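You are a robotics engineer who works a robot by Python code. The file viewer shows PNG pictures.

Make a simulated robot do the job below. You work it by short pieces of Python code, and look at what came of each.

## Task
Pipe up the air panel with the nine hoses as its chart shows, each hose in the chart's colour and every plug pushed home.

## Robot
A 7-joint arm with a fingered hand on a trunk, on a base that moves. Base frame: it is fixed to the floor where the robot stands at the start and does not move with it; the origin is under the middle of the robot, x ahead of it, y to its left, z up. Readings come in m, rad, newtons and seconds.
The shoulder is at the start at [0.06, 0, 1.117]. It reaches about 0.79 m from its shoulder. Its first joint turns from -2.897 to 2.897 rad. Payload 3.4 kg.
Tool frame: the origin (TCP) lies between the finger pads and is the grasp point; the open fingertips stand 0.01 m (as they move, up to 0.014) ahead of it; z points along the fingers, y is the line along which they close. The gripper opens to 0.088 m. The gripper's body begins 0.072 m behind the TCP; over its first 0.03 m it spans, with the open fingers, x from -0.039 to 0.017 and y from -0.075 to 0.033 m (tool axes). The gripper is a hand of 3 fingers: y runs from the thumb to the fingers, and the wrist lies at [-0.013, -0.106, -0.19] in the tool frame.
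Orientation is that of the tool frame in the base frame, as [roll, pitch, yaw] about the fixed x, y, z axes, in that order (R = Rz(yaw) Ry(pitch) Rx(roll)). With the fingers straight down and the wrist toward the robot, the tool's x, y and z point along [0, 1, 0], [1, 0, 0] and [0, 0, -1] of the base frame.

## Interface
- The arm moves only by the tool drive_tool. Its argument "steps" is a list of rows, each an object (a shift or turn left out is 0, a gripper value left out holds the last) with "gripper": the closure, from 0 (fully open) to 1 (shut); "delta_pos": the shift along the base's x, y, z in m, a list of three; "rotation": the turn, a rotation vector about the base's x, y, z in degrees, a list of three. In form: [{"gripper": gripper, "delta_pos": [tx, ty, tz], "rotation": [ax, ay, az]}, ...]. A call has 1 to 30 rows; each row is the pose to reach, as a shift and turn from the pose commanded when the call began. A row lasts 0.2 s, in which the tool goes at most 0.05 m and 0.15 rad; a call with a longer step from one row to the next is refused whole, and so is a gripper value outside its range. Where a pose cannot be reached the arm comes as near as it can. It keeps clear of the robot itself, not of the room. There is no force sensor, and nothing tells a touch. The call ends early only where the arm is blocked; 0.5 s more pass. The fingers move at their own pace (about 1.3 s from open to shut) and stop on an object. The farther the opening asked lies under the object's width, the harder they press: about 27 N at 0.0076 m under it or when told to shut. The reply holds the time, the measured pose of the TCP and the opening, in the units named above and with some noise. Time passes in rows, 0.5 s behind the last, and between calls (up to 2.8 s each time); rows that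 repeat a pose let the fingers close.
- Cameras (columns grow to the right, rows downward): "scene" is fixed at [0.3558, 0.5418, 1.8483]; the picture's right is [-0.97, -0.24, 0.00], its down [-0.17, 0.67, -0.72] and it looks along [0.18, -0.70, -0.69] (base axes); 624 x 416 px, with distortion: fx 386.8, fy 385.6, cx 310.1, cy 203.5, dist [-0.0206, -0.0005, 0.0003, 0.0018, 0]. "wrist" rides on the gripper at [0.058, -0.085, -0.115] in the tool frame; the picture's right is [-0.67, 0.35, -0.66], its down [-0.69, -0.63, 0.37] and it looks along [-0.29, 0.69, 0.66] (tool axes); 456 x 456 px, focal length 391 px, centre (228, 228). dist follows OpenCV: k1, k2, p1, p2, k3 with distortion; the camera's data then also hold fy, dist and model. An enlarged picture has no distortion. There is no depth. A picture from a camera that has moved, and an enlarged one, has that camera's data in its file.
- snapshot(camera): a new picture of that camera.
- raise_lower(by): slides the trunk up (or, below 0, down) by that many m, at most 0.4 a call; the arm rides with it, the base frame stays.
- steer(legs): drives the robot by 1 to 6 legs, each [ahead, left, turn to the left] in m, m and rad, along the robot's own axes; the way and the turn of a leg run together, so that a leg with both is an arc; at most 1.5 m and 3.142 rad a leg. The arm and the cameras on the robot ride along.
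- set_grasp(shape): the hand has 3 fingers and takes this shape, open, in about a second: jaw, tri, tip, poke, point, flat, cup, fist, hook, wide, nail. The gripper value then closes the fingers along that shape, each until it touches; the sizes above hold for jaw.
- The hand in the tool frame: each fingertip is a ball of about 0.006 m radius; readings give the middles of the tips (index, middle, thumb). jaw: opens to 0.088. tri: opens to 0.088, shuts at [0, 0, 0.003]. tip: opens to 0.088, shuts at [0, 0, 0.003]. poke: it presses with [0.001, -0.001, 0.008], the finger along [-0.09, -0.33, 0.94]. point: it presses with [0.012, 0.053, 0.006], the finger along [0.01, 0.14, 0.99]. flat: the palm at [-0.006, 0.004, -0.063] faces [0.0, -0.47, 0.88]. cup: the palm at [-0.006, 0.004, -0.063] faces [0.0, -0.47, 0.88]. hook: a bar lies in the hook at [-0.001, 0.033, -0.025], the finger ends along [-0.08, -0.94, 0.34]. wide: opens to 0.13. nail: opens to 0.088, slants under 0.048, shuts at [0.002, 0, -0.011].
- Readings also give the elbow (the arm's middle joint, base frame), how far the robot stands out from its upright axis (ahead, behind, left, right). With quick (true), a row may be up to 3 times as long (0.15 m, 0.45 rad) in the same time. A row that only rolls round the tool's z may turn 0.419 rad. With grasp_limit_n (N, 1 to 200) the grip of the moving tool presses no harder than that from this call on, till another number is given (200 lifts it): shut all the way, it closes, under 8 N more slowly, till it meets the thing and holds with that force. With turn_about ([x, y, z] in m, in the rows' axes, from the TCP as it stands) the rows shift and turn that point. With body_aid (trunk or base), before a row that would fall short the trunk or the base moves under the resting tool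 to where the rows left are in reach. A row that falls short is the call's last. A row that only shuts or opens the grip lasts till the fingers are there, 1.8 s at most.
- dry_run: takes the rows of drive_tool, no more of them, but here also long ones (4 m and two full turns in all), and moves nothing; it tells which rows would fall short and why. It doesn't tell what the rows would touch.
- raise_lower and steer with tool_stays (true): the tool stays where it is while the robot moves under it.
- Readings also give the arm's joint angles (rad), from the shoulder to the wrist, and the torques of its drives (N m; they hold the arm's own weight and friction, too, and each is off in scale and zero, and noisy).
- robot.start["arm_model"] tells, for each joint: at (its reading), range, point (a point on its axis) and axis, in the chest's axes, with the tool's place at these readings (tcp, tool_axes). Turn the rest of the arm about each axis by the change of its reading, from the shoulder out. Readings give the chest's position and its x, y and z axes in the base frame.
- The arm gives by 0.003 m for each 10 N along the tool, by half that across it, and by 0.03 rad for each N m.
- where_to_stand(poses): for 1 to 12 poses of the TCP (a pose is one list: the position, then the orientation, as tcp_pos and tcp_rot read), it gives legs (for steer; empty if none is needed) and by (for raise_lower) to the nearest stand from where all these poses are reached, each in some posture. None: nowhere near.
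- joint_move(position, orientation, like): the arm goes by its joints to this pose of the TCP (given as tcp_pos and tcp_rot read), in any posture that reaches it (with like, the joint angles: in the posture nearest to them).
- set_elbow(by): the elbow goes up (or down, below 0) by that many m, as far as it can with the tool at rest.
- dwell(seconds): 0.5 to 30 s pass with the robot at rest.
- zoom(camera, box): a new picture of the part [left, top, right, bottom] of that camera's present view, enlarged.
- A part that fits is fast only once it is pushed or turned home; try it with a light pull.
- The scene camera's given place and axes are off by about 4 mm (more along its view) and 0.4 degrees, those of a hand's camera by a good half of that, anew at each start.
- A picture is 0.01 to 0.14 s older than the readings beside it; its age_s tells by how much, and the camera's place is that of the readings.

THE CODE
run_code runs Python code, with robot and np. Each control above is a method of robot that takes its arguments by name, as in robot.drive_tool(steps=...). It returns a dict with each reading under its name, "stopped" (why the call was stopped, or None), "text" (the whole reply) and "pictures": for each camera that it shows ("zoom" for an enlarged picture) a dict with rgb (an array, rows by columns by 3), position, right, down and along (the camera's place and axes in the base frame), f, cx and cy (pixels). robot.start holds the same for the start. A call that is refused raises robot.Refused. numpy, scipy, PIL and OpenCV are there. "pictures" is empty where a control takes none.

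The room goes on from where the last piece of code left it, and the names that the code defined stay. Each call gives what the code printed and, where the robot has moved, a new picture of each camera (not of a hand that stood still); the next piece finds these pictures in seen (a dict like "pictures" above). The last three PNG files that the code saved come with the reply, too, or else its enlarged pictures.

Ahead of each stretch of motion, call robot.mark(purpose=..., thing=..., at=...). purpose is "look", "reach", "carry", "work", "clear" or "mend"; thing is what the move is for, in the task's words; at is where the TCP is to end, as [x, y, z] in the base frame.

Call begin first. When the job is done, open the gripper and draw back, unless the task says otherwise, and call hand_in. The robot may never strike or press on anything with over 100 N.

Request:
begin()

```text
The code runs in /workdir/runs/start0.
t: 0.0
tcp_pos: [0.1321, -0.2459, 1.3605]
tcp_rot: [3.141, 0.0, 1.571]
opening: 0.0875
shape: jaw
fingertips: [[0.0045, 0.0497, 0.0022], [-0.0086, 0.0502, 0.0027], [-0.0006, -0.05, 0.0004]]
joint angles: [0.042, -0.482, -0.956, 1.237, 0.154, 1.826, -0.948]
joint torques: [-0.08, 1.81, 2.07, -3.74, 0.29, -0.2, 0.01]
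elbow: [-0.043, -0.0243, 1.3576]
trunk travel left (down, up): [-0.59, 0.0]
robot x, y, heading: [0.0025, -0.0012, -0.0]
stands out: [0.245, 0.245, 0.237, 0.307]
chest position: [-0.0011, 0.0005, 1.1165]
chest axes: [[1.0, 0.0, 0.0011], [0.0, 1.0, -0.0002], [-0.0011, 0.0002, 1.0]]
at 0 s; pictures: scene, wrist
```

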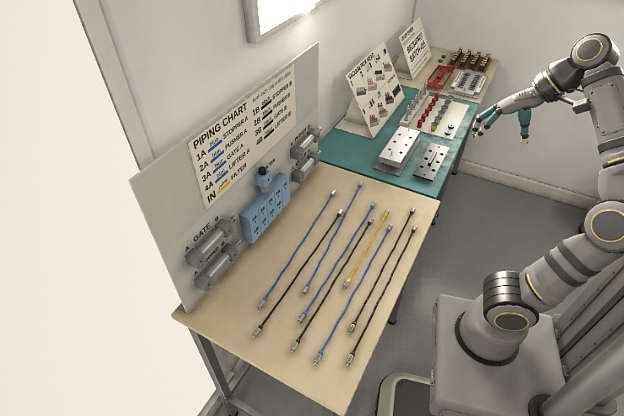

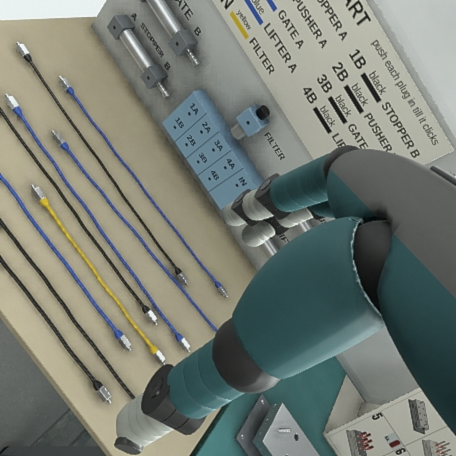

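```python
import json
s=robot.start
for k,v in s.items():
    if k not in('pictures','text'): print(k, v)
for c,p in s['pictures'].items():
    print(c,{k:v for k,v in p.items() if k!='rgb'})
r=robot.zoom(camera='scene',box=[180,60,320,210])
print({k:v for k,v in r['pictures']['zoom'].items() if k!='rgb'}, r['pictures']['zoom']['rgb'].shape)
r=robot.zoom(camera='scene',box=[170,190,300,300])
r=robot.zoom(camera='scene',box=[230,110,340,220])
```

```text
stopped None
t 0.0
tcp_pos [0.1321, -0.2459, 1.3605]
tcp_rot [3.141, 0.0, 1.571]
opening 0.0875
shape jaw
fingertips [[0.0045, 0.0497, 0.0022], [-0.0086, 0.0502, 0.0027], [-0.0006, -0.05, 0.0004]]
joint angles [0.042, -0.482, -0.956, 1.237, 0.154, 1.826, -0.948]
joint torques [-0.08, 1.81, 2.07, -3.74, 0.29, -0.2, 0.01]
elbow [-0.043, -0.0243, 1.3576]
trunk travel left (down, up) [-0.59, 0.0]
robot x, y, heading [0.0025, -0.0012, -0.0]
stands out [0.245, 0.245, 0.237, 0.307]
chest position [-0.0011, 0.0005, 1.1165]
chest axes [[1.0, 0.0, 0.0011], [0.0, 1.0, -0.0002], [-0.0011, 0.0002, 1.0]]
arm_model {'at': [0.04154, -0.48154, -0.95696, 1.23796, 0.15324, 1.82631, -0.94789], 'range': [[-2.86234, 2.86234], [-1.46608, 2.05949], [-2.56563, 2.56563], [0.03491, 2.56563], [-2.86234, 2.86234], [-2.00713, 2.00713], [-3.00197, 3.00197]], 'point': [[0.0611, -0.0002, -0.1532], [0.0612, -0.0002, 0.0003], [0.0252, 0.0013, 0.0696], [-0.0427, -0.0239, 0.2403], [-0.0332, -0.0921, 0.3198], [0.0301, -0.258, 0.4341], [0.0721, -0.258, 0.3782]], 'axis': [[-0.0011, 0.0002, -1.0], [0.0416, 0.9991, 0.0001], [-0.4617, 0.0191, 0.8868], [0.7483, 0.5452, 0.3778], [0.2994, -0.7858, 0.5411], [0.6492, 0.5834, 0.4881], [0.6009, 0.0001, -0.7993]], 'slides': [False, False, False, False, False, False, False], 'tcp': [0.1358, -0.2453, 0.2442], 'tool_axes':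 [[0.0, 1.0, 0.0001], [1.0, 0.0, -0.0011], [-0.0011, 0.0001, -1.0]]}
scene {'position': array([0.3558, 0.5418, 1.8483]), 'right': array([-0.97  , -0.2429,  0.    ]), 'down': array([-0.1684,  0.6724, -0.7208]), 'along': array([ 0.1751, -0.6992, -0.6932]), 'f': 386.8, 'cx': 310.1, 'cy': 203.5, 'fy': 385.6, 'dist': array([-0.0206, -0.0005,  0.0003,  0.0018,  0.    ]), 'model': 'radial', 'age_s': 0.073}
wrist {'position': array([ 0.0479, -0.186 ,  1.4745]), 'right': array([ 0.3479, -0.6699,  0.6559]), 'down': array([-0.6296, -0.6853, -0.3659]), 'along': array([ 0.6947, -0.2856, -0.6602]), 'f': 390.6, 'cx': 228.0, 'cy': 228.0, 'age_s': 0.015}
{'position': array([0.3558, 0.5418, 1.8483]), 'right': array([-0.97  , -0.2429,  0.    ]), 'down': array([-0.1684,  0.6724, -0.7208]), 'along': array([ 0.1751, -0.6992, -0.6932]), 'f': 1057.0, 'cx': 477.5, 'cy': 395.9, 'age_s': 0.073} (414, 624, 3)
at 0 s; pictures: 002_zoom.png, 003_zoom.png, 004_zoom.png
```

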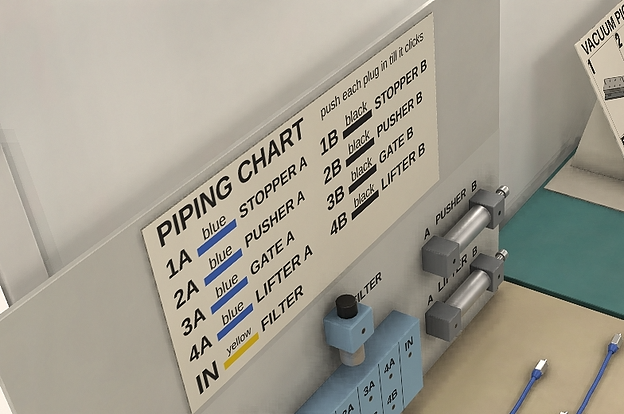

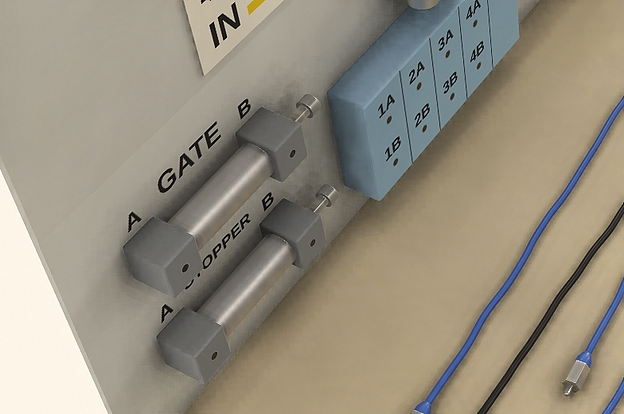

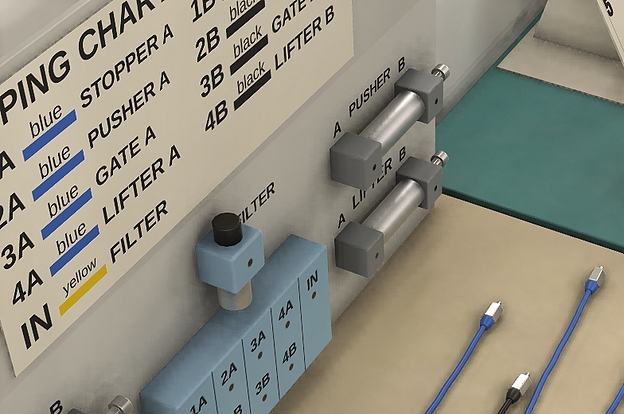

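```python
import cv2, os
from PIL import Image
from scipy.spatial.transform import Rotation as Rot
np.set_printoptions(precision=4,suppress=True,linewidth=160)
P={}
def Z(cam,box,name=None):
    r=robot.zoom(camera=cam,box=[int(b) for b in box]); p=r['pictures']['zoom']
    if name: P[name]=p
    return p
def save(p,name):
    Image.fromarray(np.asarray(p['rgb'] if isinstance(p,dict) else p).astype(np.uint8)).save(name+'.png')
def ray(p,u,v):
    fy=p.get('fy',p['f'])
    if 'dist' in p:
        K=np.array([[p['f'],0,p['cx']],[0,fy,p['cy']],[0,0,1.]])
        x,y=cv2.undistortPoints(np.array([[[u,v]]],float),K,np.array(p['dist']))[0,0]
    else: x,y=(u-p['cx'])/p['f'],(v-p['cy'])/fy
    d=x*np.array(p['right'])+y*np.array(p['down'])+np.array(p['along'])
    return np.array(p['position']),d/np.linalg.norm(d)
def proj(p,X):
    X=np.array(X,float)-np.array(p['position'])
    M=np.array([p['right'],p['down'],p['along']]).T
    c=np.linalg.solve(M,X.T).T
    x,y=c[...,0]/c[...,2],c[...,1]/c[...,2]
    if 'dist' in p:
        k1,k2,p1,p2,k3=p['dist']; r2=x*x+y*y; k=1+k1*r2+k2*r2*r2
        x,y=x*k+2*p1*x*y+p2*(r2+2*x*x), y*k+p1*(r2+2*y*y)+2*p2*x*y
    return np.stack([p['cx']+p['f']*x,p['cy']+p.get('fy',p['f'])*y],-1)
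def tri(obs):
    A=np.zeros((3,3));b=np.zeros(3);rs=[]
    for p,u,v in obs:
        o,d=ray(p,u,v);M=np.eye(3)-np.outer(d,d);A+=M;b+=M@o;rs.append((o,M))
    X=np.linalg.solve(A,b)
    return X,[float(np.linalg.norm(M@(X-o))) for o,M in rs]
def onplane(p,u,v,ax,val):
    o,d=ray(p,u,v);return o+d*(val-o[ax])/d[ax]
Z('scene',[240,270,375,375],'s_near')
Z('scene',[315,170,425,245],'s_far')
Z('wrist',[0,30,130,160],'w_1')
for n in ['s_near','s_far','w_1']: print(n,P[n]['rgb'].shape,P[n]['f'],P[n]['cx'],P[n]['cy'])
```

```text
s_near (414, 624, 3) 1508.8 323.0 -260.5
s_far (414, 624, 3) 2125.9 -17.4 184.9
w_1 (456, 456, 3) 1370.1 799.8 694.5
at 0 s; pictures: 005_zoom.png, 006_zoom.png, 007_zoom.png
```

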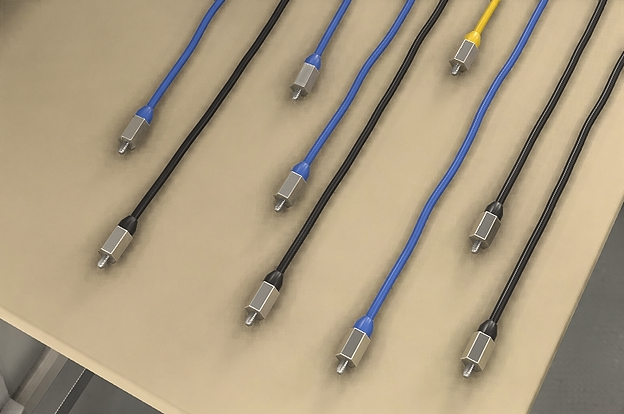

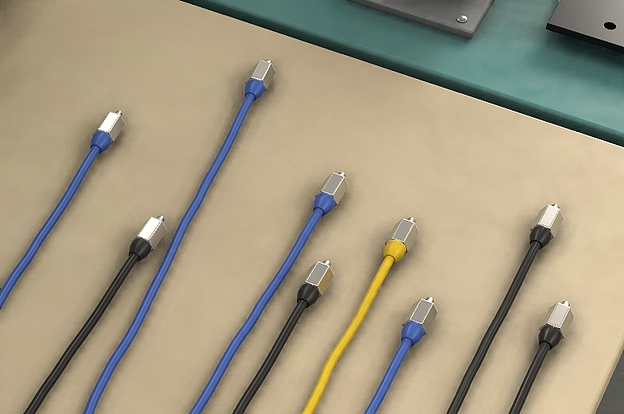

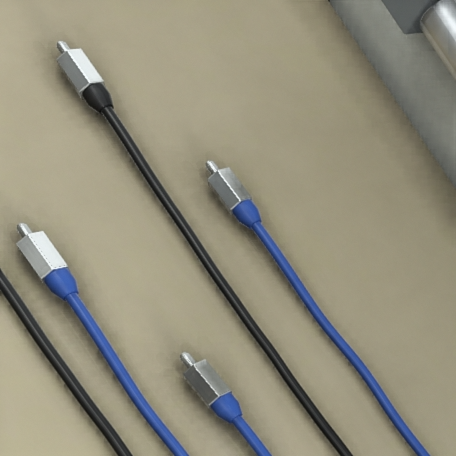

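```python
Z('wrist',[150,75,290,215],'w_man')
Z('wrist',[95,0,215,120],'w_cyl')
Z('wrist',[80,250,240,410],'w_2')
for n in ['w_man','w_cyl','w_2']: print(n,P[n]['rgb'].shape,P[n]['f'],P[n]['cx'],P[n]['cy'])
```

```text
w_man (456, 456, 3) 1272.2 254.1 498.3
w_cyl (456, 456, 3) 1484.2 505.4 866.4
w_2 (456, 456, 3) 1113.2 421.8 -62.7
at 0 s; pictures: 008_zoom.png, 009_zoom.png, 010_zoom.png
```

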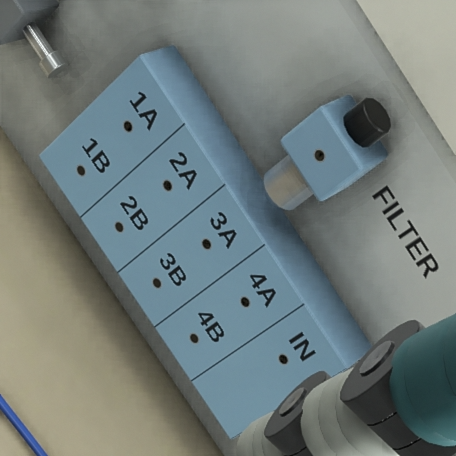

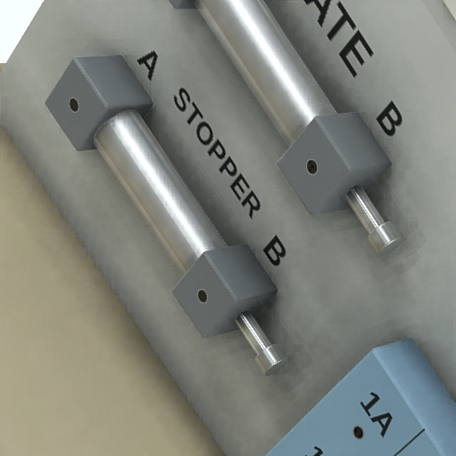

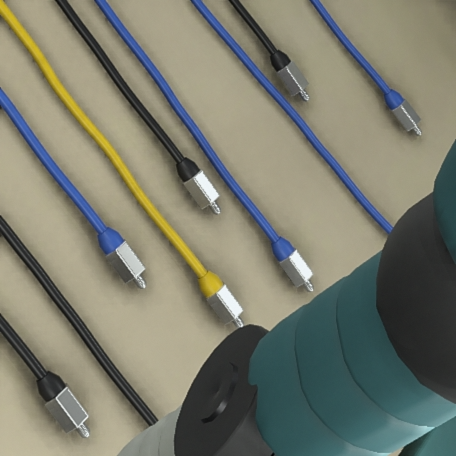

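```python
Z('scene',[232,165,302,245],'s_man')
Z('scene',[180,212,250,292],'s_cylL')
Z('scene',[275,120,335,190],'s_cylR')
for n in ['s_man','s_cylL','s_cylR']: print(n,P[n]['rgb'].shape,P[n]['f'],P[n]['cx'],P[n]['cy'])
```

```text
s_man (414, 624, 3) 1991.6 534.3 199.0
s_cylL (414, 624, 3) 1985.3 802.0 -44.0
s_cylR (414, 624, 3) 2276.8 342.3 493.4
at 0 s; pictures: 011_zoom.png, 012_zoom.png, 013_zoom.png
```

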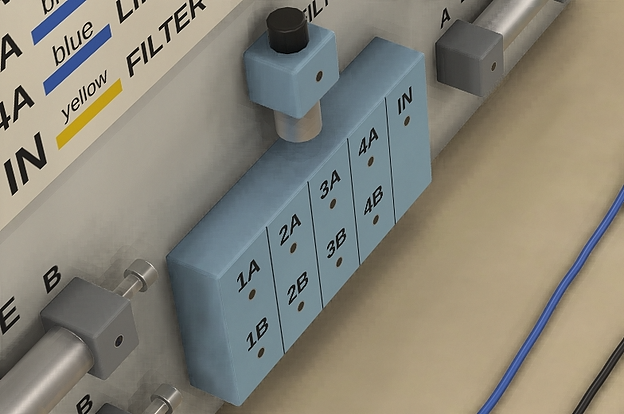

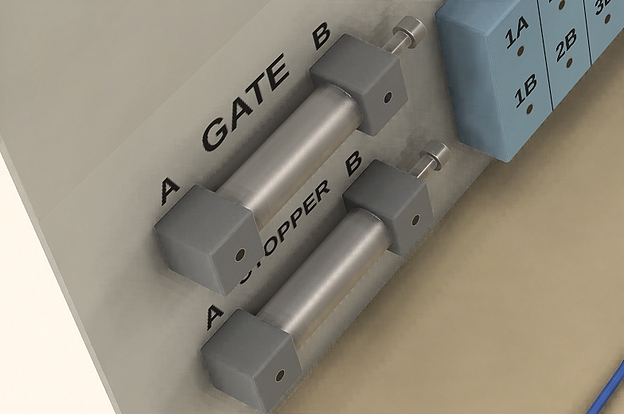

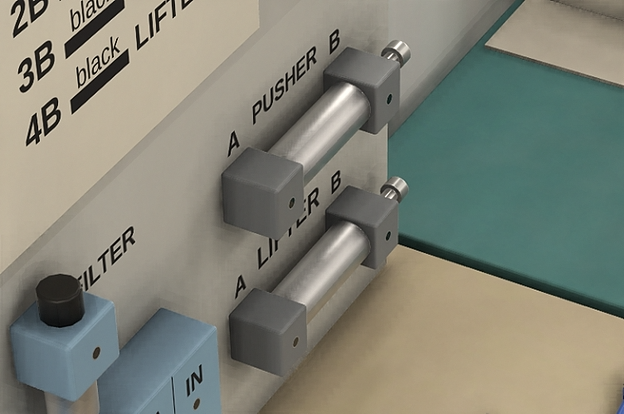

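```python
def darkc(p,u,v,r=7):
    im=np.asarray(p['rgb']).astype(float)
    u0,v0=int(round(u)),int(round(v))
    for it in range(2):
        w=im[v0-r:v0+r+1,u0-r:u0+r+1]
        g=w[...,2]  # blue
        bg=np.median(np.concatenate([g[0],g[-1],g[:,0],g[:,-1]]))
        wt=np.clip(bg-g-0.3*(bg-g.min()),0,None)
        yy,xx=np.mgrid[-r:r+1,-r:r+1]
        uu=u0+(wt*xx).sum()/wt.sum(); vv=v0+(wt*yy).sum()/wt.sum()
        u0,v0=int(round(uu)),int(round(vv))
    return uu,vv
obs0={
'1A':[('s_man',252,294),('w_man',128,126)],
'2A':[('s_man',294,248),('w_man',167,185)],
'3A':[('s_man',333,204),('w_man',206,243)],
'4A':[('s_man',371,161),('w_man',245,301)],
'IN':[('s_man',407,121),('w_man',283,359)],
'1B':[('s_man',261,353),('w_man',81,170)],
'2B':[('s_man',301,306),('w_man',119,227)],
'3B':[('s_man',339,262),('w_man',157,283)],
'4B':[('s_man',376,219),('w_man',194,338)],
'FIL':[('s_man',319,76),('w_man',319,155)],
'STA':[('s_cylL',280,376),('w_cyl',74,105)],
'STB':[('s_cylL',416,219),('w_cyl',203,296)],
'GAB':[('s_cylL',388,98),('w_cyl',312,167)],
'GAA':[('s_cylL',240,255)],
'PUA':[('s_cylR',292,203)],
'PUB':[('s_cylR',389,99)],
'LIA':[('s_cylR',295,342)],
'LIB':[('s_cylR',388,236)],
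}
OB={}
for k,l in obs0.items():
    OB[k]=[(P[n],*darkc(P[n],u,v)) for n,u,v in l]
    if len(l)>1:
        X,e=tri(OB[k]); print(k,X,np.round(e,4),[np.round(o[1:],1) for o in OB[k]])
pl=[('b1 near',('s_near',135,129),('w_1',229,186)),('k1 near',('s_near',116,243),('w_1',80,68)),('b2 near',('s_near',305,78),('w_1',206,381)),('b3 near',('s_near',291,187),('w_1',41,254)),
('b1 far',('s_far',111,125),('w_2',406,116)),('k1 far',('s_far',152,231),('w_2',292,78)),('b3 far',('s_far',335,186),('w_2',296,268)),('k2 far',('s_far',319,275),('w_2',201,190)),('y far',('s_far',404,232),('w_2',225,304)),('b4 far',('s_far',424,312),('w_2',126,262)),('k4 far',('s_far',561,316),('w_2',67,409))]
for n,a,b in pl:
    print(n,*tri([(P[a[0]],a[1],a[2]),(P[b[0]],b[1],b[2])]))
```

```text
1A [ 0.7135 -0.2019  0.9897] [0.0025 0.0025] [array([251.6, 293.9]), array([127.6, 126. ])]
2A [ 0.7022 -0.2437  0.9902] [0.0027 0.0027] [array([292.8, 247.6]), array([167.2, 185.1])]
3A [ 0.6907 -0.2854  0.9908] [0.003 0.003] [array([332.4, 203.3]), array([206.1, 243.6])]
4A [ 0.6793 -0.3271  0.9912] [0.0032 0.0032] [array([370.3, 161.1]), array([244.7, 301.6])]
IN [ 0.6679 -0.3687  0.9917] [0.0034 0.0034] [array([406.5, 120.5]), array([282.9, 358.8])]
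1B [ 0.7129 -0.2016  0.9389] [0.0024 0.0024] [array([260.6, 352.2]), array([ 80.6, 170.1])]
2B [ 0.7017 -0.2434  0.9394] [0.0026 0.0026] [array([300.2, 305.7]), array([118.8, 226.6])]
3B [ 0.6901 -0.2851  0.9399] [0.0027 0.0027] [array([338.7, 261.7]), array([156.5, 282.6])]
4B [ 0.6787 -0.3267  0.9405] [0.003 0.003] [array([375.3, 219.2]), array([193.7, 338. ])]
FIL [ 0.6918 -0.2861  1.0925] [0.0034 0.0034] [array([318.8,  75.8]), array([319.1, 155. ])]
STA [0.7734 0.0196 0.9511] [0.0015 0.0015] [array([279.7, 375.2]), array([ 73.5, 104.5])]
STB [ 0.7423 -0.0951  0.9523] [0.002 0.002] [array([415.1, 219.7]), array([202. , 295.7])]
GAB [ 0.7434 -0.0955  1.0553] [0.0023 0.0023] [array([387.5,  97.1]), array([311.5, 166.5])]
b1 near [ 0.6325 -0.0021  0.8809] [0.0013494907855710406, 0.0013494907855711826]
k1 near [0.617  0.0838 0.8791] [0.00040392271468207646, 0.0004039227146821239]
b2 near [ 0.5236 -0.0749  0.8805] [0.0008995117972307105, 0.0008995117972309194]
b3 near [0.5108 0.0143 0.8802] [0.0006675182101326856, 0.0006675182101327816]
b1 far [ 0.5269 -0.501   0.8865] [0.00359330494394635, 0.0035933049439462778]
k1 far [ 0.4815 -0.4087  0.8878] [0.002955579382637503, 0.002955579382637533]
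b3 far [ 0.3738 -0.4738  0.8923] [0.002676242553450635, 0.002676242553450663]
k2 far [ 0.3733 -0.3941  0.8903] [0.00257622772038133, 0.0025762277203814085]
y far [ 0.3262 -0.4427  0.8927] [0.0022580813354214327, 0.002258081335421362]
b4 far [ 0.3077 -0.3768  0.8934] [0.0014406663060775946, 0.001440666306077397]
k4 far [ 0.2273 -0.3909  0.897 ] [0.000797909407364103, 0.0007979094073640392]
at 0 s; pictures: none, as the robot has not moved
```

```python
import time
Z('scene',[300,250,624,416],'s_robot')
Z('wrist',[5,35,45,75],'w_plug')
Z('scene',[305,340,365,380],'s_plug')
for n in ['s_robot','w_plug','s_plug']: print(n,P[n]['rgb'].shape,P[n]['f'],P[n]['cx'],P[n]['cy'])
```

```text
s_robot (414, 624, 3) 733.1 19.6 -3.2
w_plug (456, 456, 3) 4452.7 2542.2 2200.2
s_plug (414, 624, 3) 3950.0 58.3 -1401.6
at 0 s; pictures: 014_zoom.png, 015_zoom.png, 016_zoom.png
```

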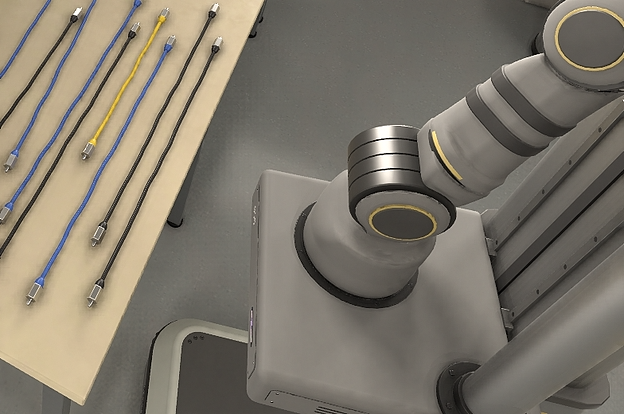

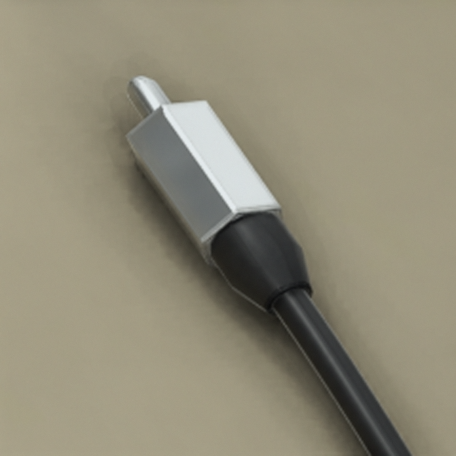

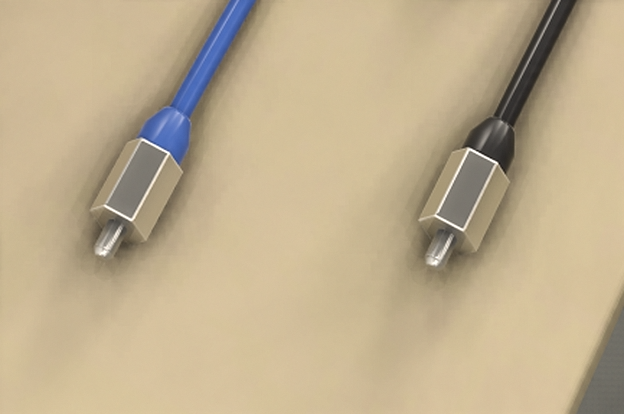

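```python
def pose(r):
    return np.array(r['tcp_pos'],float), Rot.from_euler('xyz',r['tcp_rot']).as_matrix()
p0,R0=pose(robot.start)
tips=np.array(robot.start['fingertips'])
def overlay(p,pts=(),lines=(),name='ov',col=(255,0,0),scale=1):
    im=np.ascontiguousarray(np.asarray(p['rgb']).astype(np.uint8).copy())
    if scale!=1: im=cv2.resize(im,None,fx=scale,fy=scale,interpolation=cv2.INTER_CUBIC)
    def q(X): 
        u=(proj(p,X)+0.5)*scale-0.5
        return tuple(int(round(a*16)) for a in u)
    for X in pts: cv2.circle(im,q(X),2*16,col,-1,cv2.LINE_AA,4)
    for A,B in lines: cv2.line(im,q(A),q(B),col,1,cv2.LINE_AA,4)
    if name: save(im,name)
    return im
p=Z('scene',[462,100,542,155],'s_tips')
overlay(p,p0+tips@R0.T,name='ov1')
print(proj(p,p0+tips@R0.T))
r=robot.snapshot(camera='wrist'); p=r['pictures']['wrist']; P['w0']=p
print([k for k in r.keys()])
overlay(p,p0+tips@R0.T,name='ov2',scale=2)
print(proj(p,p0+tips@R0.T))
print(R0.T@(p['position']-p0), R0.T@p['right'],R0.T@p['down'],R0.T@p['along'])
print(r['text'])
```

```text
[[ 85.4552 292.5873]
 [ 81.0672 269.6938]
 [440.6465 325.1201]]
['stopped', 'text', 'taken', 'pictures']
[[243.7825 219.9546]
 [261.1457 238.3287]
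 [152.2121 435.1206]]
[ 0.0599 -0.0841 -0.114 ] [-0.67    0.3482 -0.6557] [-0.6852 -0.63    0.3655] [-0.2857  0.6943  0.6606]
taken
at 0 s; pictures: ov1.png, ov2.png
```

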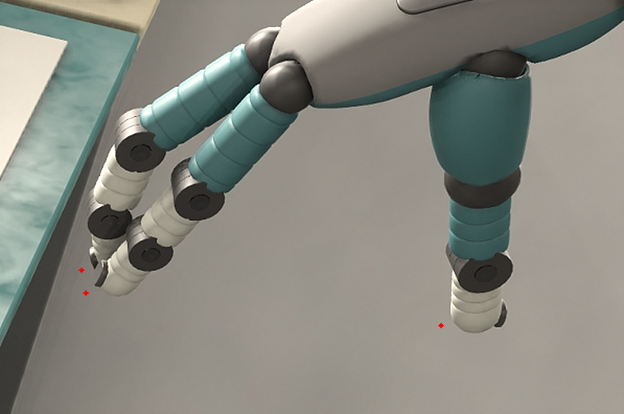

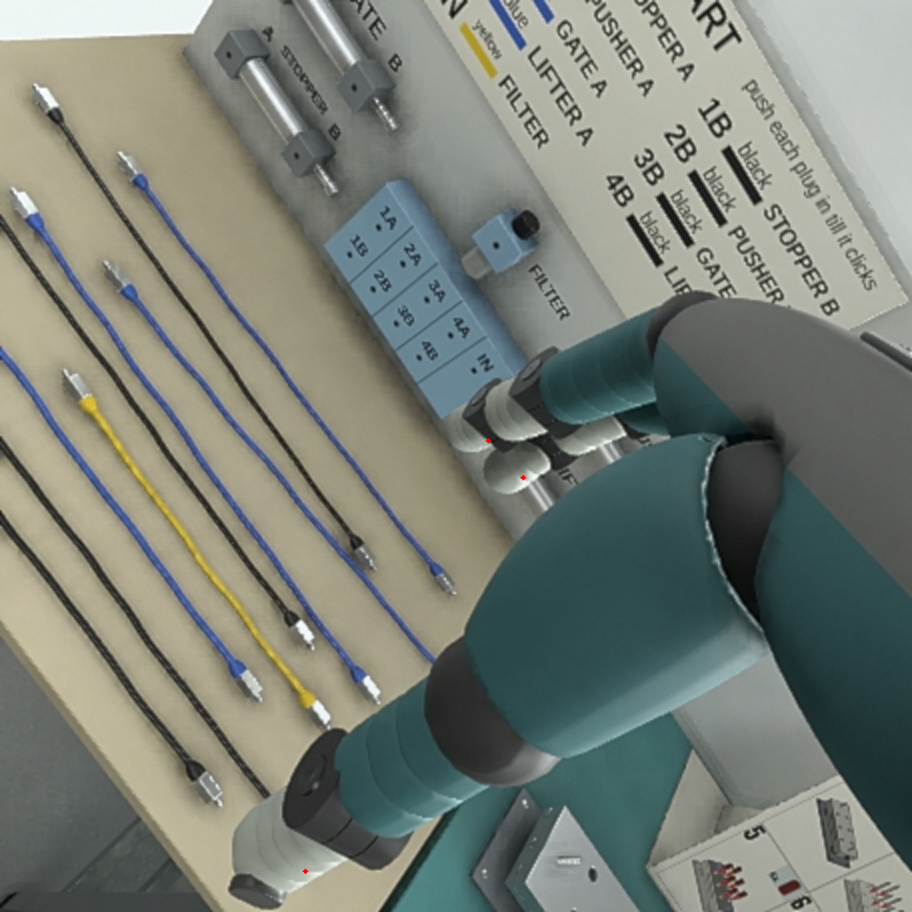

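```python
for i in range(4):
    p=robot.snapshot(camera='wrist')['pictures']['wrist']
    print(p['position'].tolist(),p['along'].tolist(),p['right'].tolist(),p['age_s'])
for n in ['w_man','w_cyl','w_plug']: print(P[n]['position'],P[n]['along'])
p=Z('wrist',[205,180,295,270],'w_tips')
p=Z('wrist',[100,356,200,456],'w_thumb')
print(robot.dry_run(steps=[{'delta_pos':[0,0,0]}]))
print([a for a in dir(robot) if not a.startswith('_')])
```

```text
[0.0479, -0.186, 1.4745] [0.6947, -0.2856, -0.6602] [0.3479, -0.6699, 0.6559] 0.015
[0.0479, -0.186, 1.4745] [0.6947, -0.2856, -0.6602] [0.3479, -0.6699, 0.6559] 0.015
[0.0479, -0.186, 1.4745] [0.6947, -0.2856, -0.6602] [0.3479, -0.6699, 0.6559] 0.015
[0.0479, -0.186, 1.4745] [0.6947, -0.2856, -0.6602] [0.3479, -0.6699, 0.6559] 0.015
[ 0.0479 -0.186   1.4745] [ 0.6947 -0.2856 -0.6602]
[ 0.0479 -0.186   1.4745] [ 0.6947 -0.2856 -0.6602]
[ 0.0479 -0.186   1.4745] [ 0.6947 -0.2856 -0.6602]
{'stopped': None, 'text': 'every row is in reach\nfingertips at the last pose, as now bent (base frame): [[0.183, -0.24, 1.359], [0.184, -0.254, 1.358], [0.084, -0.245, 1.36]]', 'every row is in reach': '', 'fingertips at the last pose, as now bent (base frame)': [[0.183, -0.24, 1.359], [0.184, -0.254, 1.358], [0.084, -0.245, 1.36]], 'pictures': {}}
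['Refused', 'start']
at 0 s; pictures: scene, wrist, 023_zoom.png, 024_zoom.png
```

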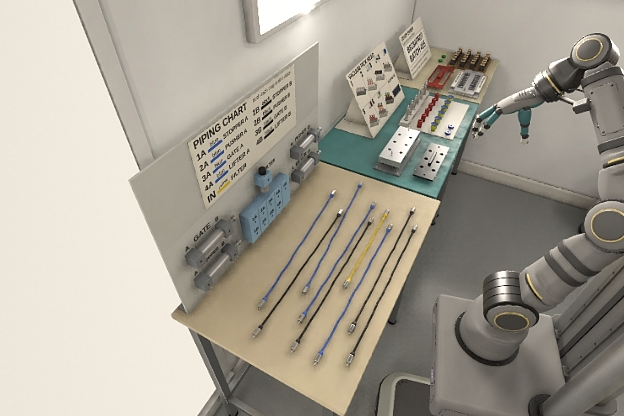

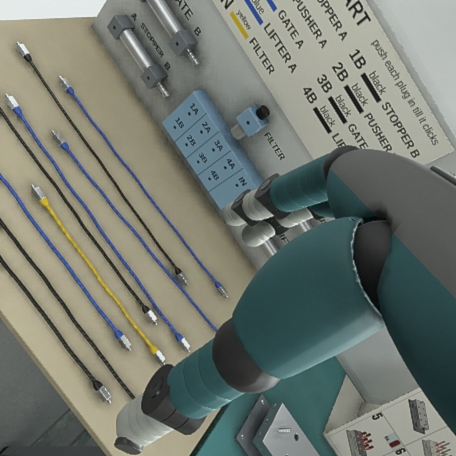

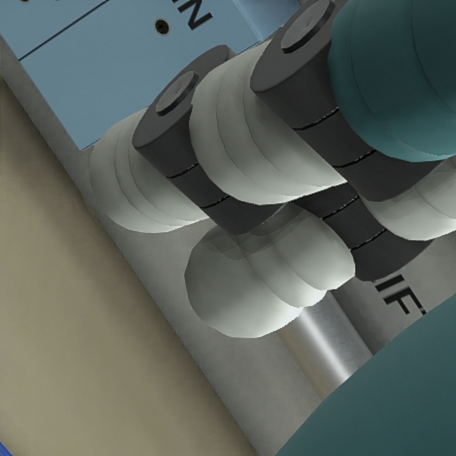

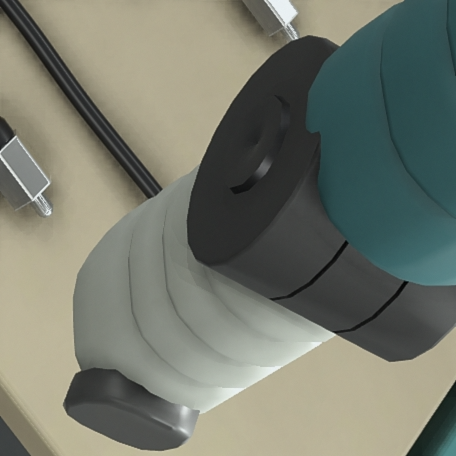

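```python
from scipy.optimize import least_squares
def corr(p,cal):
    # cal: 6 numbers, shift and turn in the camera's own axes
    M=np.array([p['right'],p['down'],p['along']],float).T
    U,_,Vt=np.linalg.svd(M); M=U@Vt
    q=dict(p); q['position']=np.array(p['position'])+M@cal[:3]
    M2=M@Rot.from_rotvec(cal[3:6]).as_matrix()
    q['right'],q['down'],q['along']=M2.T
    return q
def isscene(p): return np.linalg.norm(np.array(p['position'])-[0.3558,0.5418,1.8483])<1e-3
PORTS=list(obs0.keys())
def frame(phi): return np.array([np.cos(phi),np.sin(phi),0]),np.array([-np.sin(phi),np.cos(phi),0])
def ports_from(g):
    phi,dm,s1,ds,zA,zB,dc,sSA,sSB,sPA,sPB,zl,zu,df,sf,zf=g
    n,t=frame(phi); up=np.array([0,0,1.])
    o={}
    for i in range(4):
        o[f'{i+1}A']=n*dm+t*(s1-i*ds)+up*zA; o[f'{i+1}B']=n*dm+t*(s1-i*ds)+up*zB
    o['IN']=n*dm+t*(s1-4*ds)+up*zA
    for k,s_,z_ in [('STA',sSA,zl),('STB',sSB,zl),('GAA',sSA,zu),('GAB',sSB,zu),('LIA',sPA,zl),('LIB',sPB,zl),('PUA',sPA,zu),('PUB',sPB,zu)]:
        o[k]=n*dc+t*s_+up*z_
    o['FIL']=n*df+t*sf+up*zf
    return o
g0=np.array([-0.266,0.7416,-0.007,0.0433,0.99,0.94,0.741,0.222,0.103,-0.29,-0.41,0.951,1.055,0.742,-0.094,1.092])
plobs=[[(P[a[0]],a[1],a[2]),(P[b[0]],b[1],b[2])] for n,a,b in pl]
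tipobs=[(P['w_tips'],152,170,0,5),(P['w_tips'],250,275,1,5),(P['w_thumb'],165,320,2,10),(P['s_tips'],119,277,0,4),(P['s_tips'],475,311,2,4)]
def res(x):
    cs,cw,g,zt=x[:6],x[6:12],x[12:28],x[28]; xy=x[29:29+2*len(pl)].reshape(-1,2); dp=x[-3:]
    C=lambda p:corr(p,cs if isscene(p) else cw)
    o=ports_from(g); r=[]
    for k,l in OB.items():
        for p,u,v in l: r+=list((proj(C(p),o[k])-[u,v])/0.5)
    for l,a in zip(plobs,xy):
        for p,u,v in l: r+=list((proj(C(p),[*a,zt])-[u,v])/2)
    for p,u,v,i,sg in tipobs: r+=list((proj(C(p),p0+dp+R0@tips[i])-[u,v])/sg)
    r+=list(cs[:3]/[0.004,0.004,0.006])+list(cs[3:]/0.007)+list(cw[:3]/0.0025)+list(cw[3:]/0.004)+list(dp/0.001)
    return np.array(r)
x0=np.concatenate([np.zeros(12),g0,[0.885],np.array([tri(l)[0][:2] for l in plobs]).ravel(),np.zeros(3)])
so=least_squares(res,x0,x_scale=0.001)
x=so.x; cov=np.linalg.inv(so.jac.T@so.jac); sd=np.sqrt(np.diag(cov))
print('cost',so.cost,len(so.fun)); print('cs',x[:6],sd[:6]); print('cw',x[6:12],sd[6:12]); print('g',x[12:28],'\n',sd[12:28]); print('zt',x[28],sd[28],x[-3:])
print(np.round(so.fun,1))
CS,CW,G,ZP=x[:6],x[6:12],x[12:28],x[28]
PT=ports_from(G)
for k in PT: print(k,PT[k])
```

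```text
cost 9.833530245340079 131
cs [-0.0008  0.0002  0.0027 -0.0043 -0.0075  0.0015] [0.0029 0.0019 0.0045 0.0018 0.0024 0.0024]
cw [ 0.0032  0.0023  0.0001  0.0006  0.0018 -0.0021] [0.001  0.0011 0.0012 0.0029 0.0021 0.002 ]
g [-0.2557  0.755  -0.0145  0.0441  0.9795  0.9273  0.7551  0.2181  0.0977 -0.303  -0.423   0.9422  1.0477  0.755  -0.1027  1.084 ] 
 [0.0029 0.0036 0.0019 0.0003 0.0038 0.0041 0.0036 0.0025 0.0021 0.0026 0.0031 0.0041 0.0034 0.0035 0.0018 0.0031]
zt 0.8687724384176014 0.004222239288169079 [-0.      0.0006 -0.0001]
[-0.2 -0.1  0.1 -0.2  0.1 -0.  -0.2 -0.1  0.1  0.1 -0.2  0.1 -0.1 -0.1 -0.1  0.  -0.1 -0.1 -0.2  0.  -0.3 -0.4  0.1  0.   0.4  0.3 -0.1  0.2 -0.2 -0.2 -0.2
  0.   0.  -0.1 -0.1  0.1  0.1  0.2  0.2 -0.  -0.1 -0.4  0.  -0.   0.2 -0.  -0.1  0.4 -0.   0.3  0.3 -0.4  0.1  0.4  0.   0.2  0.1 -0.2 -0.1 -0.2 -0.2  0.2
  0.   0.4  0.2  0.1  0.  -0.4 -0.1 -0.2  0.5 -0.4  0.1 -0.5  0.4 -0.1  0.2 -0.3  0.4 -0.2  0.2 -0.5  0.1  0.2  0.3 -0.1 -0.1  0.2  0.1  0.1  0.3  0.5  0.6
 -0.1  0.1  0.3  0.3 -0.  -0.4  0.6  0.2  0.5 -0.7  0.8  0.2  0.7  0.4  1.1 -1.4 -1.1  1.1  0.3 -0.4 -0.3  0.4 -0.8 -0.2  0.1  0.4 -0.6 -1.1  0.2  1.3  0.9
  0.   0.2  0.5 -0.5 -0.   0.6 -0.1]
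1A [ 0.7268 -0.2049  0.9795]
1B [ 0.7268 -0.2049  0.9273]
2A [ 0.7156 -0.2476  0.9795]
2B [ 0.7156 -0.2476  0.9273]
3A [ 0.7045 -0.2902  0.9795]
3B [ 0.7045 -0.2902  0.9273]
4A [ 0.6933 -0.3329  0.9795]
4B [ 0.6933 -0.3329  0.9273]
IN [ 0.6822 -0.3755  0.9795]
STA [0.7857 0.02   0.9422]
STB [ 0.7552 -0.0964  0.9422]
GAA [0.7857 0.02   1.0477]
GAB [ 0.7552 -0.0964  1.0477]
LIA [ 0.6539 -0.4841  0.9422]
LIB [ 0.6235 -0.6002  0.9422]
PUA [ 0.6539 -0.4841  1.0477]
PUB [ 0.6235 -0.6002  1.0477]
FIL [ 0.7045 -0.2903  1.084 ]
at 0 s; pictures: none, as the robot has not moved
```

```python
def C(p): return corr(p,CS if isscene(p) else CW)
def plugframe(yaw,pitch=0,roll=0):
    # columns: a (toward stem), l (left), u (up)
    return Rot.from_euler('ZYX',[yaw,-pitch,roll]).as_matrix()
def hexv(w): 
    r=w/np.sqrt(3); return np.array([[0,r*np.cos(k*np.pi/3),r*np.sin(k*np.pi/3)] for k in range(6)])  # k=0 left,1 top-left,2 top-right,3 right
def pts_plug(c,Rm,w,L): 
    h=hexv(w); return (h+[L/2,0,0])@Rm.T+c,(h-[L/2,0,0])@Rm.T+c
# scene: stem toward camera, plug's left is picture's right
ob_k=[('f',1,465,230),('f',2,437,216),('b',1,497,161),('b',2,467,148),('f',0,475,252),('b',0,509,183),('f',3,419,219),('b',3,453,152)]
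ob_b=[('f',1,132,219),('f',2,105,205),('b',1,169,151),('b',2,141,138),('f',0,144,241),('b',0,182,172),('f',3,91,209),('b',3,128,141)]
ob_w=[('f',1,162,105),('f',2,206,101),('b',1,233,211),('b',2,281,206),('f',0,127,135),('b',0,202,242)]
for ob,p in [(ob_k,P['s_plug']),(ob_b,P['s_plug']),(ob_w,P['w_plug'])]:
    q=C(p)
    def rr(x):
        F,B=pts_plug(np.array([x[0],x[1],ZP]),plugframe(x[2]),x[3],x[4])
        return np.concatenate([proj(q,(F if a=='f' else B)[k])-[u,v] for a,k,u,v in ob])
    c0=onplane(q,*ob[0][2:],2,ZP)
    so=least_squares(rr,[c0[0],c0[1],1.3,0.014,0.024],x_scale=[.001,.001,.1,.001,.001]); print(so.x,np.round(so.fun,1))
    print('tip',(onplane(q,*( (434,263) if ob is ob_k else (103,253) if ob is ob_b else (139,81)),2,ZP)-[so.x[0],so.x[1],ZP])@plugframe(so.x[2]))
    print('boot end',(onplane(q,*( (504,121) if ob is ob_k else (180,111) if ob is ob_b else (288,297)),2,ZP)-[so.x[0],so.x[1],ZP])@plugframe(so.x[2]))
q=C(P['scene']) if 'scene' in P else C(robot.start['pictures']['scene'])
zt=ZP-0.007
n_,t_=frame(G[0]); up=np.array([0,0,1.])
def dsz(X): X=np.array(X); return np.stack([X@n_,X@t_,X[...,2]],-1)
for uv in [(171,316),(343,415),(440,202),(322,163),(189,315)]:
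    X=onplane(q,*uv,2,zt); print(uv,X,dsz(X))
q=C(P['s_robot'])
for uv in [(263,170),(247,397)]:
    for z in (0.8,0.85,0.9): print(uv,onplane(q,*uv,2,z))
```

```text
[0.3708 0.0993 1.3144 0.0136 0.0197] [-1.   0.8 -1.9 -0.4 -0.   1.5  1.4 -0.3  1.6 -1.8  0.4 -1.1  0.2  0.9 -0.6  0.4]
tip [ 0.0178 -0.      0.    ]
boot end [-0.0236  0.0002  0.    ]
[0.4511 0.1167 1.3101 0.0135 0.0197] [-0.5  1.  -1.  -0.  -0.   1.   0.7 -0.7  1.1 -1.7  0.3 -0.8 -0.6  0.2  0.   0.9]
tip [0.018  0.0003 0.    ]
boot end [-0.0234 -0.0001  0.    ]
[0.6251 0.0816 1.3087 0.0137 0.0197] [-0.  -0.2  0.3 -0.   2.9  0.1 -1.5  0.4 -0.3  0.4 -1.4 -0.6]
tip [ 0.0192 -0.0005  0.    ]
boot end [-0.0212 -0.0003  0.    ]
(171, 316) [0.883  0.0975 0.8618] [0.8296 0.3176 0.8618]
(343, 415) [0.3631 0.2315 0.8618] [0.2928 0.3158 0.8618]
(440, 202) [ 0.1542 -0.5641  0.8618] [ 0.2918 -0.5068  0.8618]
(322, 163) [ 0.6256 -0.6853  0.8618] [ 0.7786 -0.5048  0.8618]
(189, 315) [0.8347 0.0819 0.8618] [0.7869 0.2903 0.8618]
(263, 170) [ 0.1404 -0.2034  0.8   ]
(263, 170) [ 0.1507 -0.1679  0.85  ]
(263, 170) [ 0.1611 -0.1323  0.9   ]
(247, 397) [0.155  0.1542 0.8   ]
(247, 397) [0.1646 0.1726 0.85  ]
(247, 397) [0.1743 0.1911 0.9   ]
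at 0 s; pictures: none, as the robot has not moved
```

```python
from scipy.ndimage import map_coordinates, gaussian_filter
from scipy.optimize import minimize
W,L,RS,LS=0.0137,0.0198,0.0024,0.009
def plug_edges(c,Rm,cam,full=True):
    """visible edges of the plug as (A,B,weight)"""
    F,B=pts_plug(c,Rm,W,L); a=Rm[:,0]; E=[]
    vis=[]
    for k in range(6):
        m=(F[k]+F[(k+1)%6]+B[k]+B[(k+1)%6])/4; vis.append((m-c)@(cam-m)>0)
    fv=a@(cam-(c+a*L/2))>0; bv=-a@(cam-(c-a*L/2))>0
    for k in range(6):
        if vis[k] or vis[k-1]: E.append((F[k],B[k],1.))
        if vis[k] or (fv and full): E.append((F[k],F[(k+1)%6],1. if vis[k] else .5))
        if vis[k]: E.append((B[k],B[(k+1)%6],1.))
    v=cam-c; v/=np.linalg.norm(v); sd=np.cross(a,v); sd/=np.linalg.norm(sd)
    s0=L/2+(0.0005 if fv else min(0.006,0.0005+0.005*abs(a@v)/np.sqrt(1-(a@v)**2)))
    for sg in (1,-1):
        E.append((c+a*s0+sg*sd*RS,c+a*(L/2+LS-0.0015)+sg*sd*RS,1.))
        E.append((c-a*0.0145+sg*sd*0.0066,c-a*0.0215+sg*sd*0.0042,.7))
        E.append((c-a*0.023+sg*sd*0.003,c-a*0.030+sg*sd*0.003,.4))
    return E
def grads(p,sig):
    im=np.asarray(p['rgb']).astype(np.float32)
    im=np.sqrt(im+8)*16
    im=cv2.GaussianBlur(im,(0,0),1.0)
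    gx=cv2.Sobel(im,cv2.CV_32F,1,0,ksize=3)/8; gy=cv2.Sobel(im,cv2.CV_32F,0,1,ksize=3)/8
    J=[(gx*gx).sum(2),(gx*gy).sum(2),(gy*gy).sum(2)]
    m=np.sqrt(J[0]+J[2])+1e-6; sc=(np.tanh(m/25)/m)**2
    return [cv2.GaussianBlur(j*sc,(0,0),sig) for j in J]
def escore(q,J,E,mask=None):
    A=proj(q,np.array([e[0] for e in E])); B=proj(q,np.array([e[1] for e in E])); w=np.array([e[2] for e in E])
    D=B-A; ln=np.linalg.norm(D,axis=1)+1e-9; nx,ny=-D[:,1]/ln,D[:,0]/ln
    f=np.linspace(.1,.9,12)[None,:,None]; S=A[:,None]+D[:,None]*f
    co=[S[...,1].ravel(),S[...,0].ravel()]
    j=[map_coordinates(k,co,order=1,mode='constant').reshape(len(E),-1) for k in J]
    val=np.sqrt(np.clip(j[0]*(nx*nx)[:,None]+2*j[1]*(nx*ny)[:,None]+j[2]*(ny*ny)[:,None],0,None))
    if mask is not None: val=val*map_coordinates(mask,co,order=1,mode='constant').reshape(len(E),-1)
    return (val.mean(1)*ln*w).sum()/(ln*w).sum()
def fit_table_plug(p,c0,yaw0,z=None,span=0.003):
    q=C(p); z=ZP if z is None else z; ppm=p['f']/np.linalg.norm(c0-q['position'])/1000
    x=np.array([c0[0]*1000,c0[1]*1000,np.degrees(yaw0)/3])
    for sig in (0.8*ppm,0.35*ppm,max(1,0.15*ppm)):
        J=grads(p,sig)
        f=lambda x:-escore(q,J,plug_edges(np.array([x[0]/1000,x[1]/1000,z]),plugframe(np.radians(x[2]*3)),q['position']))
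        so=minimize(f,x,method='Nelder-Mead',options=dict(initial_simplex=np.vstack([x,x+np.eye(3)*0.8]),xatol=0.02,fatol=1e-4)); x=so.x
    return np.array([x[0]/1000,x[1]/1000,z]),np.radians(x[2]*3),-so.fun
def zoom_at(cam,X,half,name=None,base=None):
    if cam=='scene': b=robot.start['pictures']['scene']; asp=1.5; Wd,Hd=624,416
    else: b=base if base is not None else LASTW(); asp=1; Wd,Hd=456,456
    u,v=proj(C(b),X); u=np.clip(u,half*asp,Wd-half*asp); v=np.clip(v,half,Hd-half)
    return Z(cam,[round(u-half*asp),round(v-half),round(u+half*asp),round(v+half)],name)
def crop(im,uv,h,out=200):
    M=np.array([[out/(2*h),0,out/2-uv[0]*out/(2*h)],[0,out/(2*h),out/2-uv[1]*out/(2*h)]])
    return cv2.warpAffine(im,M,(out,out),flags=cv2.INTER_AREA if out<2*h else cv2.INTER_CUBIC)
def mosaic(ims,nc):
    while len(ims)%nc: ims=ims+[np.zeros_like(ims[0])]
    return np.vstack([np.hstack(ims[i:i+nc]) for i in range(0,len(ims),nc)])
init={'b1L':('s_near',135,129),'k1L':('s_near',116,243),'b2L':('s_near',305,78),'b3L':('s_near',291,187),'k2L':('s_near',263,301),'yL':('s_near',464,56),'b4L':('s_near',353,347),'k3L':('s_near',486,229),'k4L':('s_near',478,351),
'b1R':('s_far',111,125),'k1R':('s_far',152,231),'b2R':('s_far',262,73),'b3R':('s_far',335,186),'k2R':('s_far',319,275),'yR':('s_far',404,232),'b4R':('s_far',424,312),'k3R':('s_far',551,218),'k4R':('s_far',561,316)}
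PL={};ims=[];PZ={}
for k,(n,u,v) in init.items():
    c0=onplane(C(P[n]),u,v,2,ZP); y0=G[0]+(np.pi/2 if k[-1]=='L' else -np.pi/2)
    p=zoom_at('scene',c0,24); PZ[k]=p
    c,yaw,sc=fit_table_plug(p,c0,y0); PL[k]=(c,yaw)
    print(k,c,dsz(c)[:2],round(np.degrees(yaw-G[0]),1),round(sc,2))
    q=C(p); im=overlay(q,lines=[e[:2] for e in plug_edges(c,plugframe(yaw),q['position'])],name=None)
    ims.append(crop(im,proj(q,c),75,150))
save(mosaic(ims,6),'m')
for h in ['b1','k1','b2','b3','k2','y','b4','k3','k4']: print(h,np.linalg.norm(PL[h+'L'][0]-PL[h+'R'][0]).round(3))
```

```text
b1L [0.6443 0.     0.8688] [0.6234 0.1629] 94.0 0.34
k1L [0.6276 0.0864 0.8688] [0.5854 0.2423] 90.2 0.48
b2L [ 0.5344 -0.0741  0.8688] [0.5358 0.0635] 95.3 0.41
b3L [0.5212 0.0164 0.8688] [0.5001 0.1477] 90.0 0.36
k2L [0.5179 0.1005 0.8688] [0.4756 0.2282] 90.2 0.49
yL [ 0.4219 -0.124   0.8688] [ 0.4396 -0.0133] 90.3 0.45
b4L [0.4511 0.1169 0.8688] [0.4069 0.2271] 90.2 0.48
k3L [0.3812 0.0133 0.8688] [0.3655 0.1093] 89.9 0.5
k4L [0.3712 0.099  0.8688] [0.334  0.1897] 89.2 0.52
b1R [ 0.5423 -0.5075  0.8688] [ 0.653  -0.3539] -88.2 0.56
k1R [ 0.4962 -0.4148  0.8688] [ 0.585  -0.2758] -91.6 0.57
b2R [ 0.4512 -0.5846  0.8688] [ 0.5843 -0.4514] -85.0 0.42
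b3R [ 0.388  -0.4838  0.8688] [ 0.4978 -0.3699] -90.4 0.4
k2R [ 0.3866 -0.4004  0.8688] [ 0.4753 -0.2896] -90.7 0.47
yR [ 0.3387 -0.452   0.8688] [ 0.442  -0.3516] -89.7 0.37
b4R [ 0.32   -0.3844  0.8688] [ 0.4068 -0.291 ] -90.6 0.4
k3R [ 0.2491 -0.4874  0.8688] [ 0.3643 -0.4086] -90.6 0.45
k4R [ 0.238  -0.4016  0.8688] [ 0.3318 -0.3284] -90.5 0.41
b1 0.518
k1 0.518
b2 0.517
b3 0.518
k2 0.518
y 0.338
b4 0.518
k3 0.518
k4 0.518
at 0 s; pictures: m.png
```

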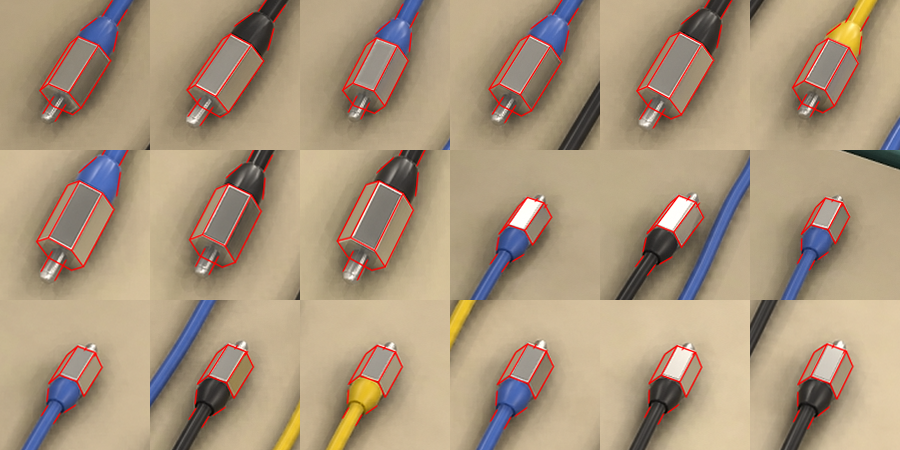

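```python
AM=robot.start['arm_model']; Q0=np.array(AM['at']); LIM=np.array(AM['range']); AP=np.array(AM['point']); AX=np.array(AM['axis']); AX/=np.linalg.norm(AX,axis=1)[:,None]
TC=np.array(AM['tcp']); TA=np.array(AM['tool_axes']).T; U_,_,V_=np.linalg.svd(TA); TA=U_@V_
def fk(q):
    R=np.eye(3); p=np.zeros(3); pts=[];axs=[]
    for i in range(7):
        pts.append(R@AP[i]+p); axs.append(R@AX[i])
        Ri=Rot.from_rotvec(AX[i]*(q[i]-Q0[i])).as_matrix()
        p=p+R@(AP[i]-Ri@AP[i]); R=R@Ri
    return R@TC+p,R@TA,np.array(pts),np.array(axs)
def chest(b):
    # b = x,y,heading,(z)
    return np.array([b[0],b[1],b[3] if len(b)>3 else 1.1165]),Rot.from_euler('z',b[2]).as_matrix()
def ik(p,R,b,q,it=60,null=0.0):
    cp,cR=chest(b); pt=cR.T@(p-cp); Rt=cR.T@R; q=np.array(q,float)
    for i in range(it):
        x,Rx,pts,axs=fk(q)
        e=np.concatenate([pt-x,0.2*Rot.from_matrix(Rt@Rx.T).as_rotvec()])
        if np.linalg.norm(e)<2e-4: break
        J=np.vstack([np.cross(axs,x-pts).T,0.2*axs.T])
        mid=LIM.mean(1); hw=(LIM[:,1]-LIM[:,0])/2; u=(q-mid)/hw
        w=1/(1+30*np.clip(abs(u)-0.75,0,1)**2*16)
        Jw=J*w; Ji=(Jw.T@np.linalg.inv(Jw@J.T+1e-4*np.eye(6)))
        dq=Ji@e
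        if null: dq+=(np.eye(7)-Ji@J)@(-null*u**3)*(i<it//2)
        dq*=min(1,0.3/(abs(dq).max()+1e-9)); q=np.clip(q+dq,LIM[:,0],LIM[:,1])
    return q,np.linalg.norm(e),(cR@pts.T).T+cp
def base_dsz(d,s,h=None): 
    X=n_*d+t_*s; return np.array([X[0],X[1],G[0] if h is None else h])
def grasp_R(Rp,case,th,roll=0):
    a,l,u=Rp.T; th=np.radians(th)
    z=np.sin(th)*a-np.cos(th)*u; x=(np.cos(th)*a+np.sin(th)*u)*(1 if case=='A' else -1)
    R=np.array([x,np.cross(z,x),z]).T
    return Rot.from_rotvec(a*np.radians(roll)).as_matrix()@R
Z('scene',[465,20,624,150],'s_hand')
print(fk(robot.start['joint angles'])[0], robot.start['elbow'], fk(robot.start['joint angles'])[2]+[0,0,1.1165])
p=P['s_hand']; q=C(p)
ls=[]
cam=np.array([0.058,-0.085,-0.115])
overlay(q,pts=[p0,p0+R0@cam,p0+R0@[-0.013,-0.106,-0.19]],name='ov1')
for k in PT: print(k,dsz(PT[k]))
```

```text
[ 0.1358 -0.2452  0.2447] [-0.043, -0.0243, 1.3576] [[ 0.0611 -0.0002  0.9633]
 [ 0.0612 -0.0002  1.1168]
 [ 0.0252  0.0013  1.1861]
 [-0.0428 -0.0238  1.3568]
 [-0.0334 -0.0919  1.4364]
 [ 0.0298 -0.2577  1.5509]
 [ 0.0719 -0.2578  1.4951]]
1A [ 0.755  -0.0145  0.9795]
1B [ 0.755  -0.0145  0.9273]
2A [ 0.755  -0.0585  0.9795]
2B [ 0.755  -0.0585  0.9273]
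3A [ 0.755  -0.1026  0.9795]
3B [ 0.755  -0.1026  0.9273]
4A [ 0.755  -0.1467  0.9795]
4B [ 0.755  -0.1467  0.9273]
IN [ 0.755  -0.1908  0.9795]
STA [0.7551 0.2181 0.9422]
STB [0.7551 0.0977 0.9422]
GAA [0.7551 0.2181 1.0477]
GAB [0.7551 0.0977 1.0477]
LIA [ 0.7551 -0.303   0.9422]
LIB [ 0.7551 -0.423   0.9422]
PUA [ 0.7551 -0.303   1.0477]
PUB [ 0.7551 -0.423   1.0477]
FIL [ 0.755  -0.1027  1.084 ]
at 0 s; pictures: ov1.png
```

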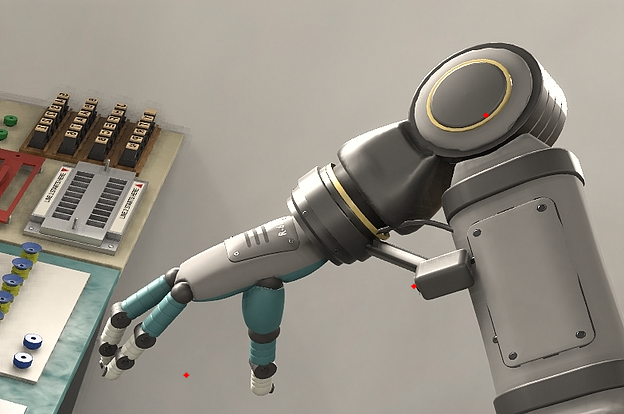

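```python
q=C(P['s_robot'])
for z in (0.8,0.83,0.85,0.87,0.9): print(z,proj(q,[0.061,0,z]))
print('far leg foot',dsz(onplane(q,175,224,2,0)))
p=Z('scene',[160,300,460,416],'s_low'); q=C(p)
p=Z('scene',[360,290,480,416],'s_chest'); q2=C(p)
def XY(d,s,z): return n_*d+t_*s+up*z
ls=[(XY(0.292,0.316,0.86),XY(0.292,0.316,0)),(XY(0.292,-0.506,0.86),XY(0.292,-0.506,0)),(XY(0.292,0.316,0),XY(0.292,-0.506,0)),(XY(0.83,0.316,0.86),XY(0.83,0.316,0))]
overlay(C(P['s_robot']),lines=ls,name='ov1')
overlay(q,lines=ls,name='ov2')
save(p,'ov3')
```

```text
0.8 [317.6831 300.9561]
0.83 [323.6001 291.7879]
0.85 [327.68   285.4662]
0.87 [331.8735 278.9686]
0.9 [338.387  268.8761]
far leg foot [ 0.3344 -0.4689  0.    ]
at 0 s; pictures: ov1.png, ov2.png, ov3.png
```

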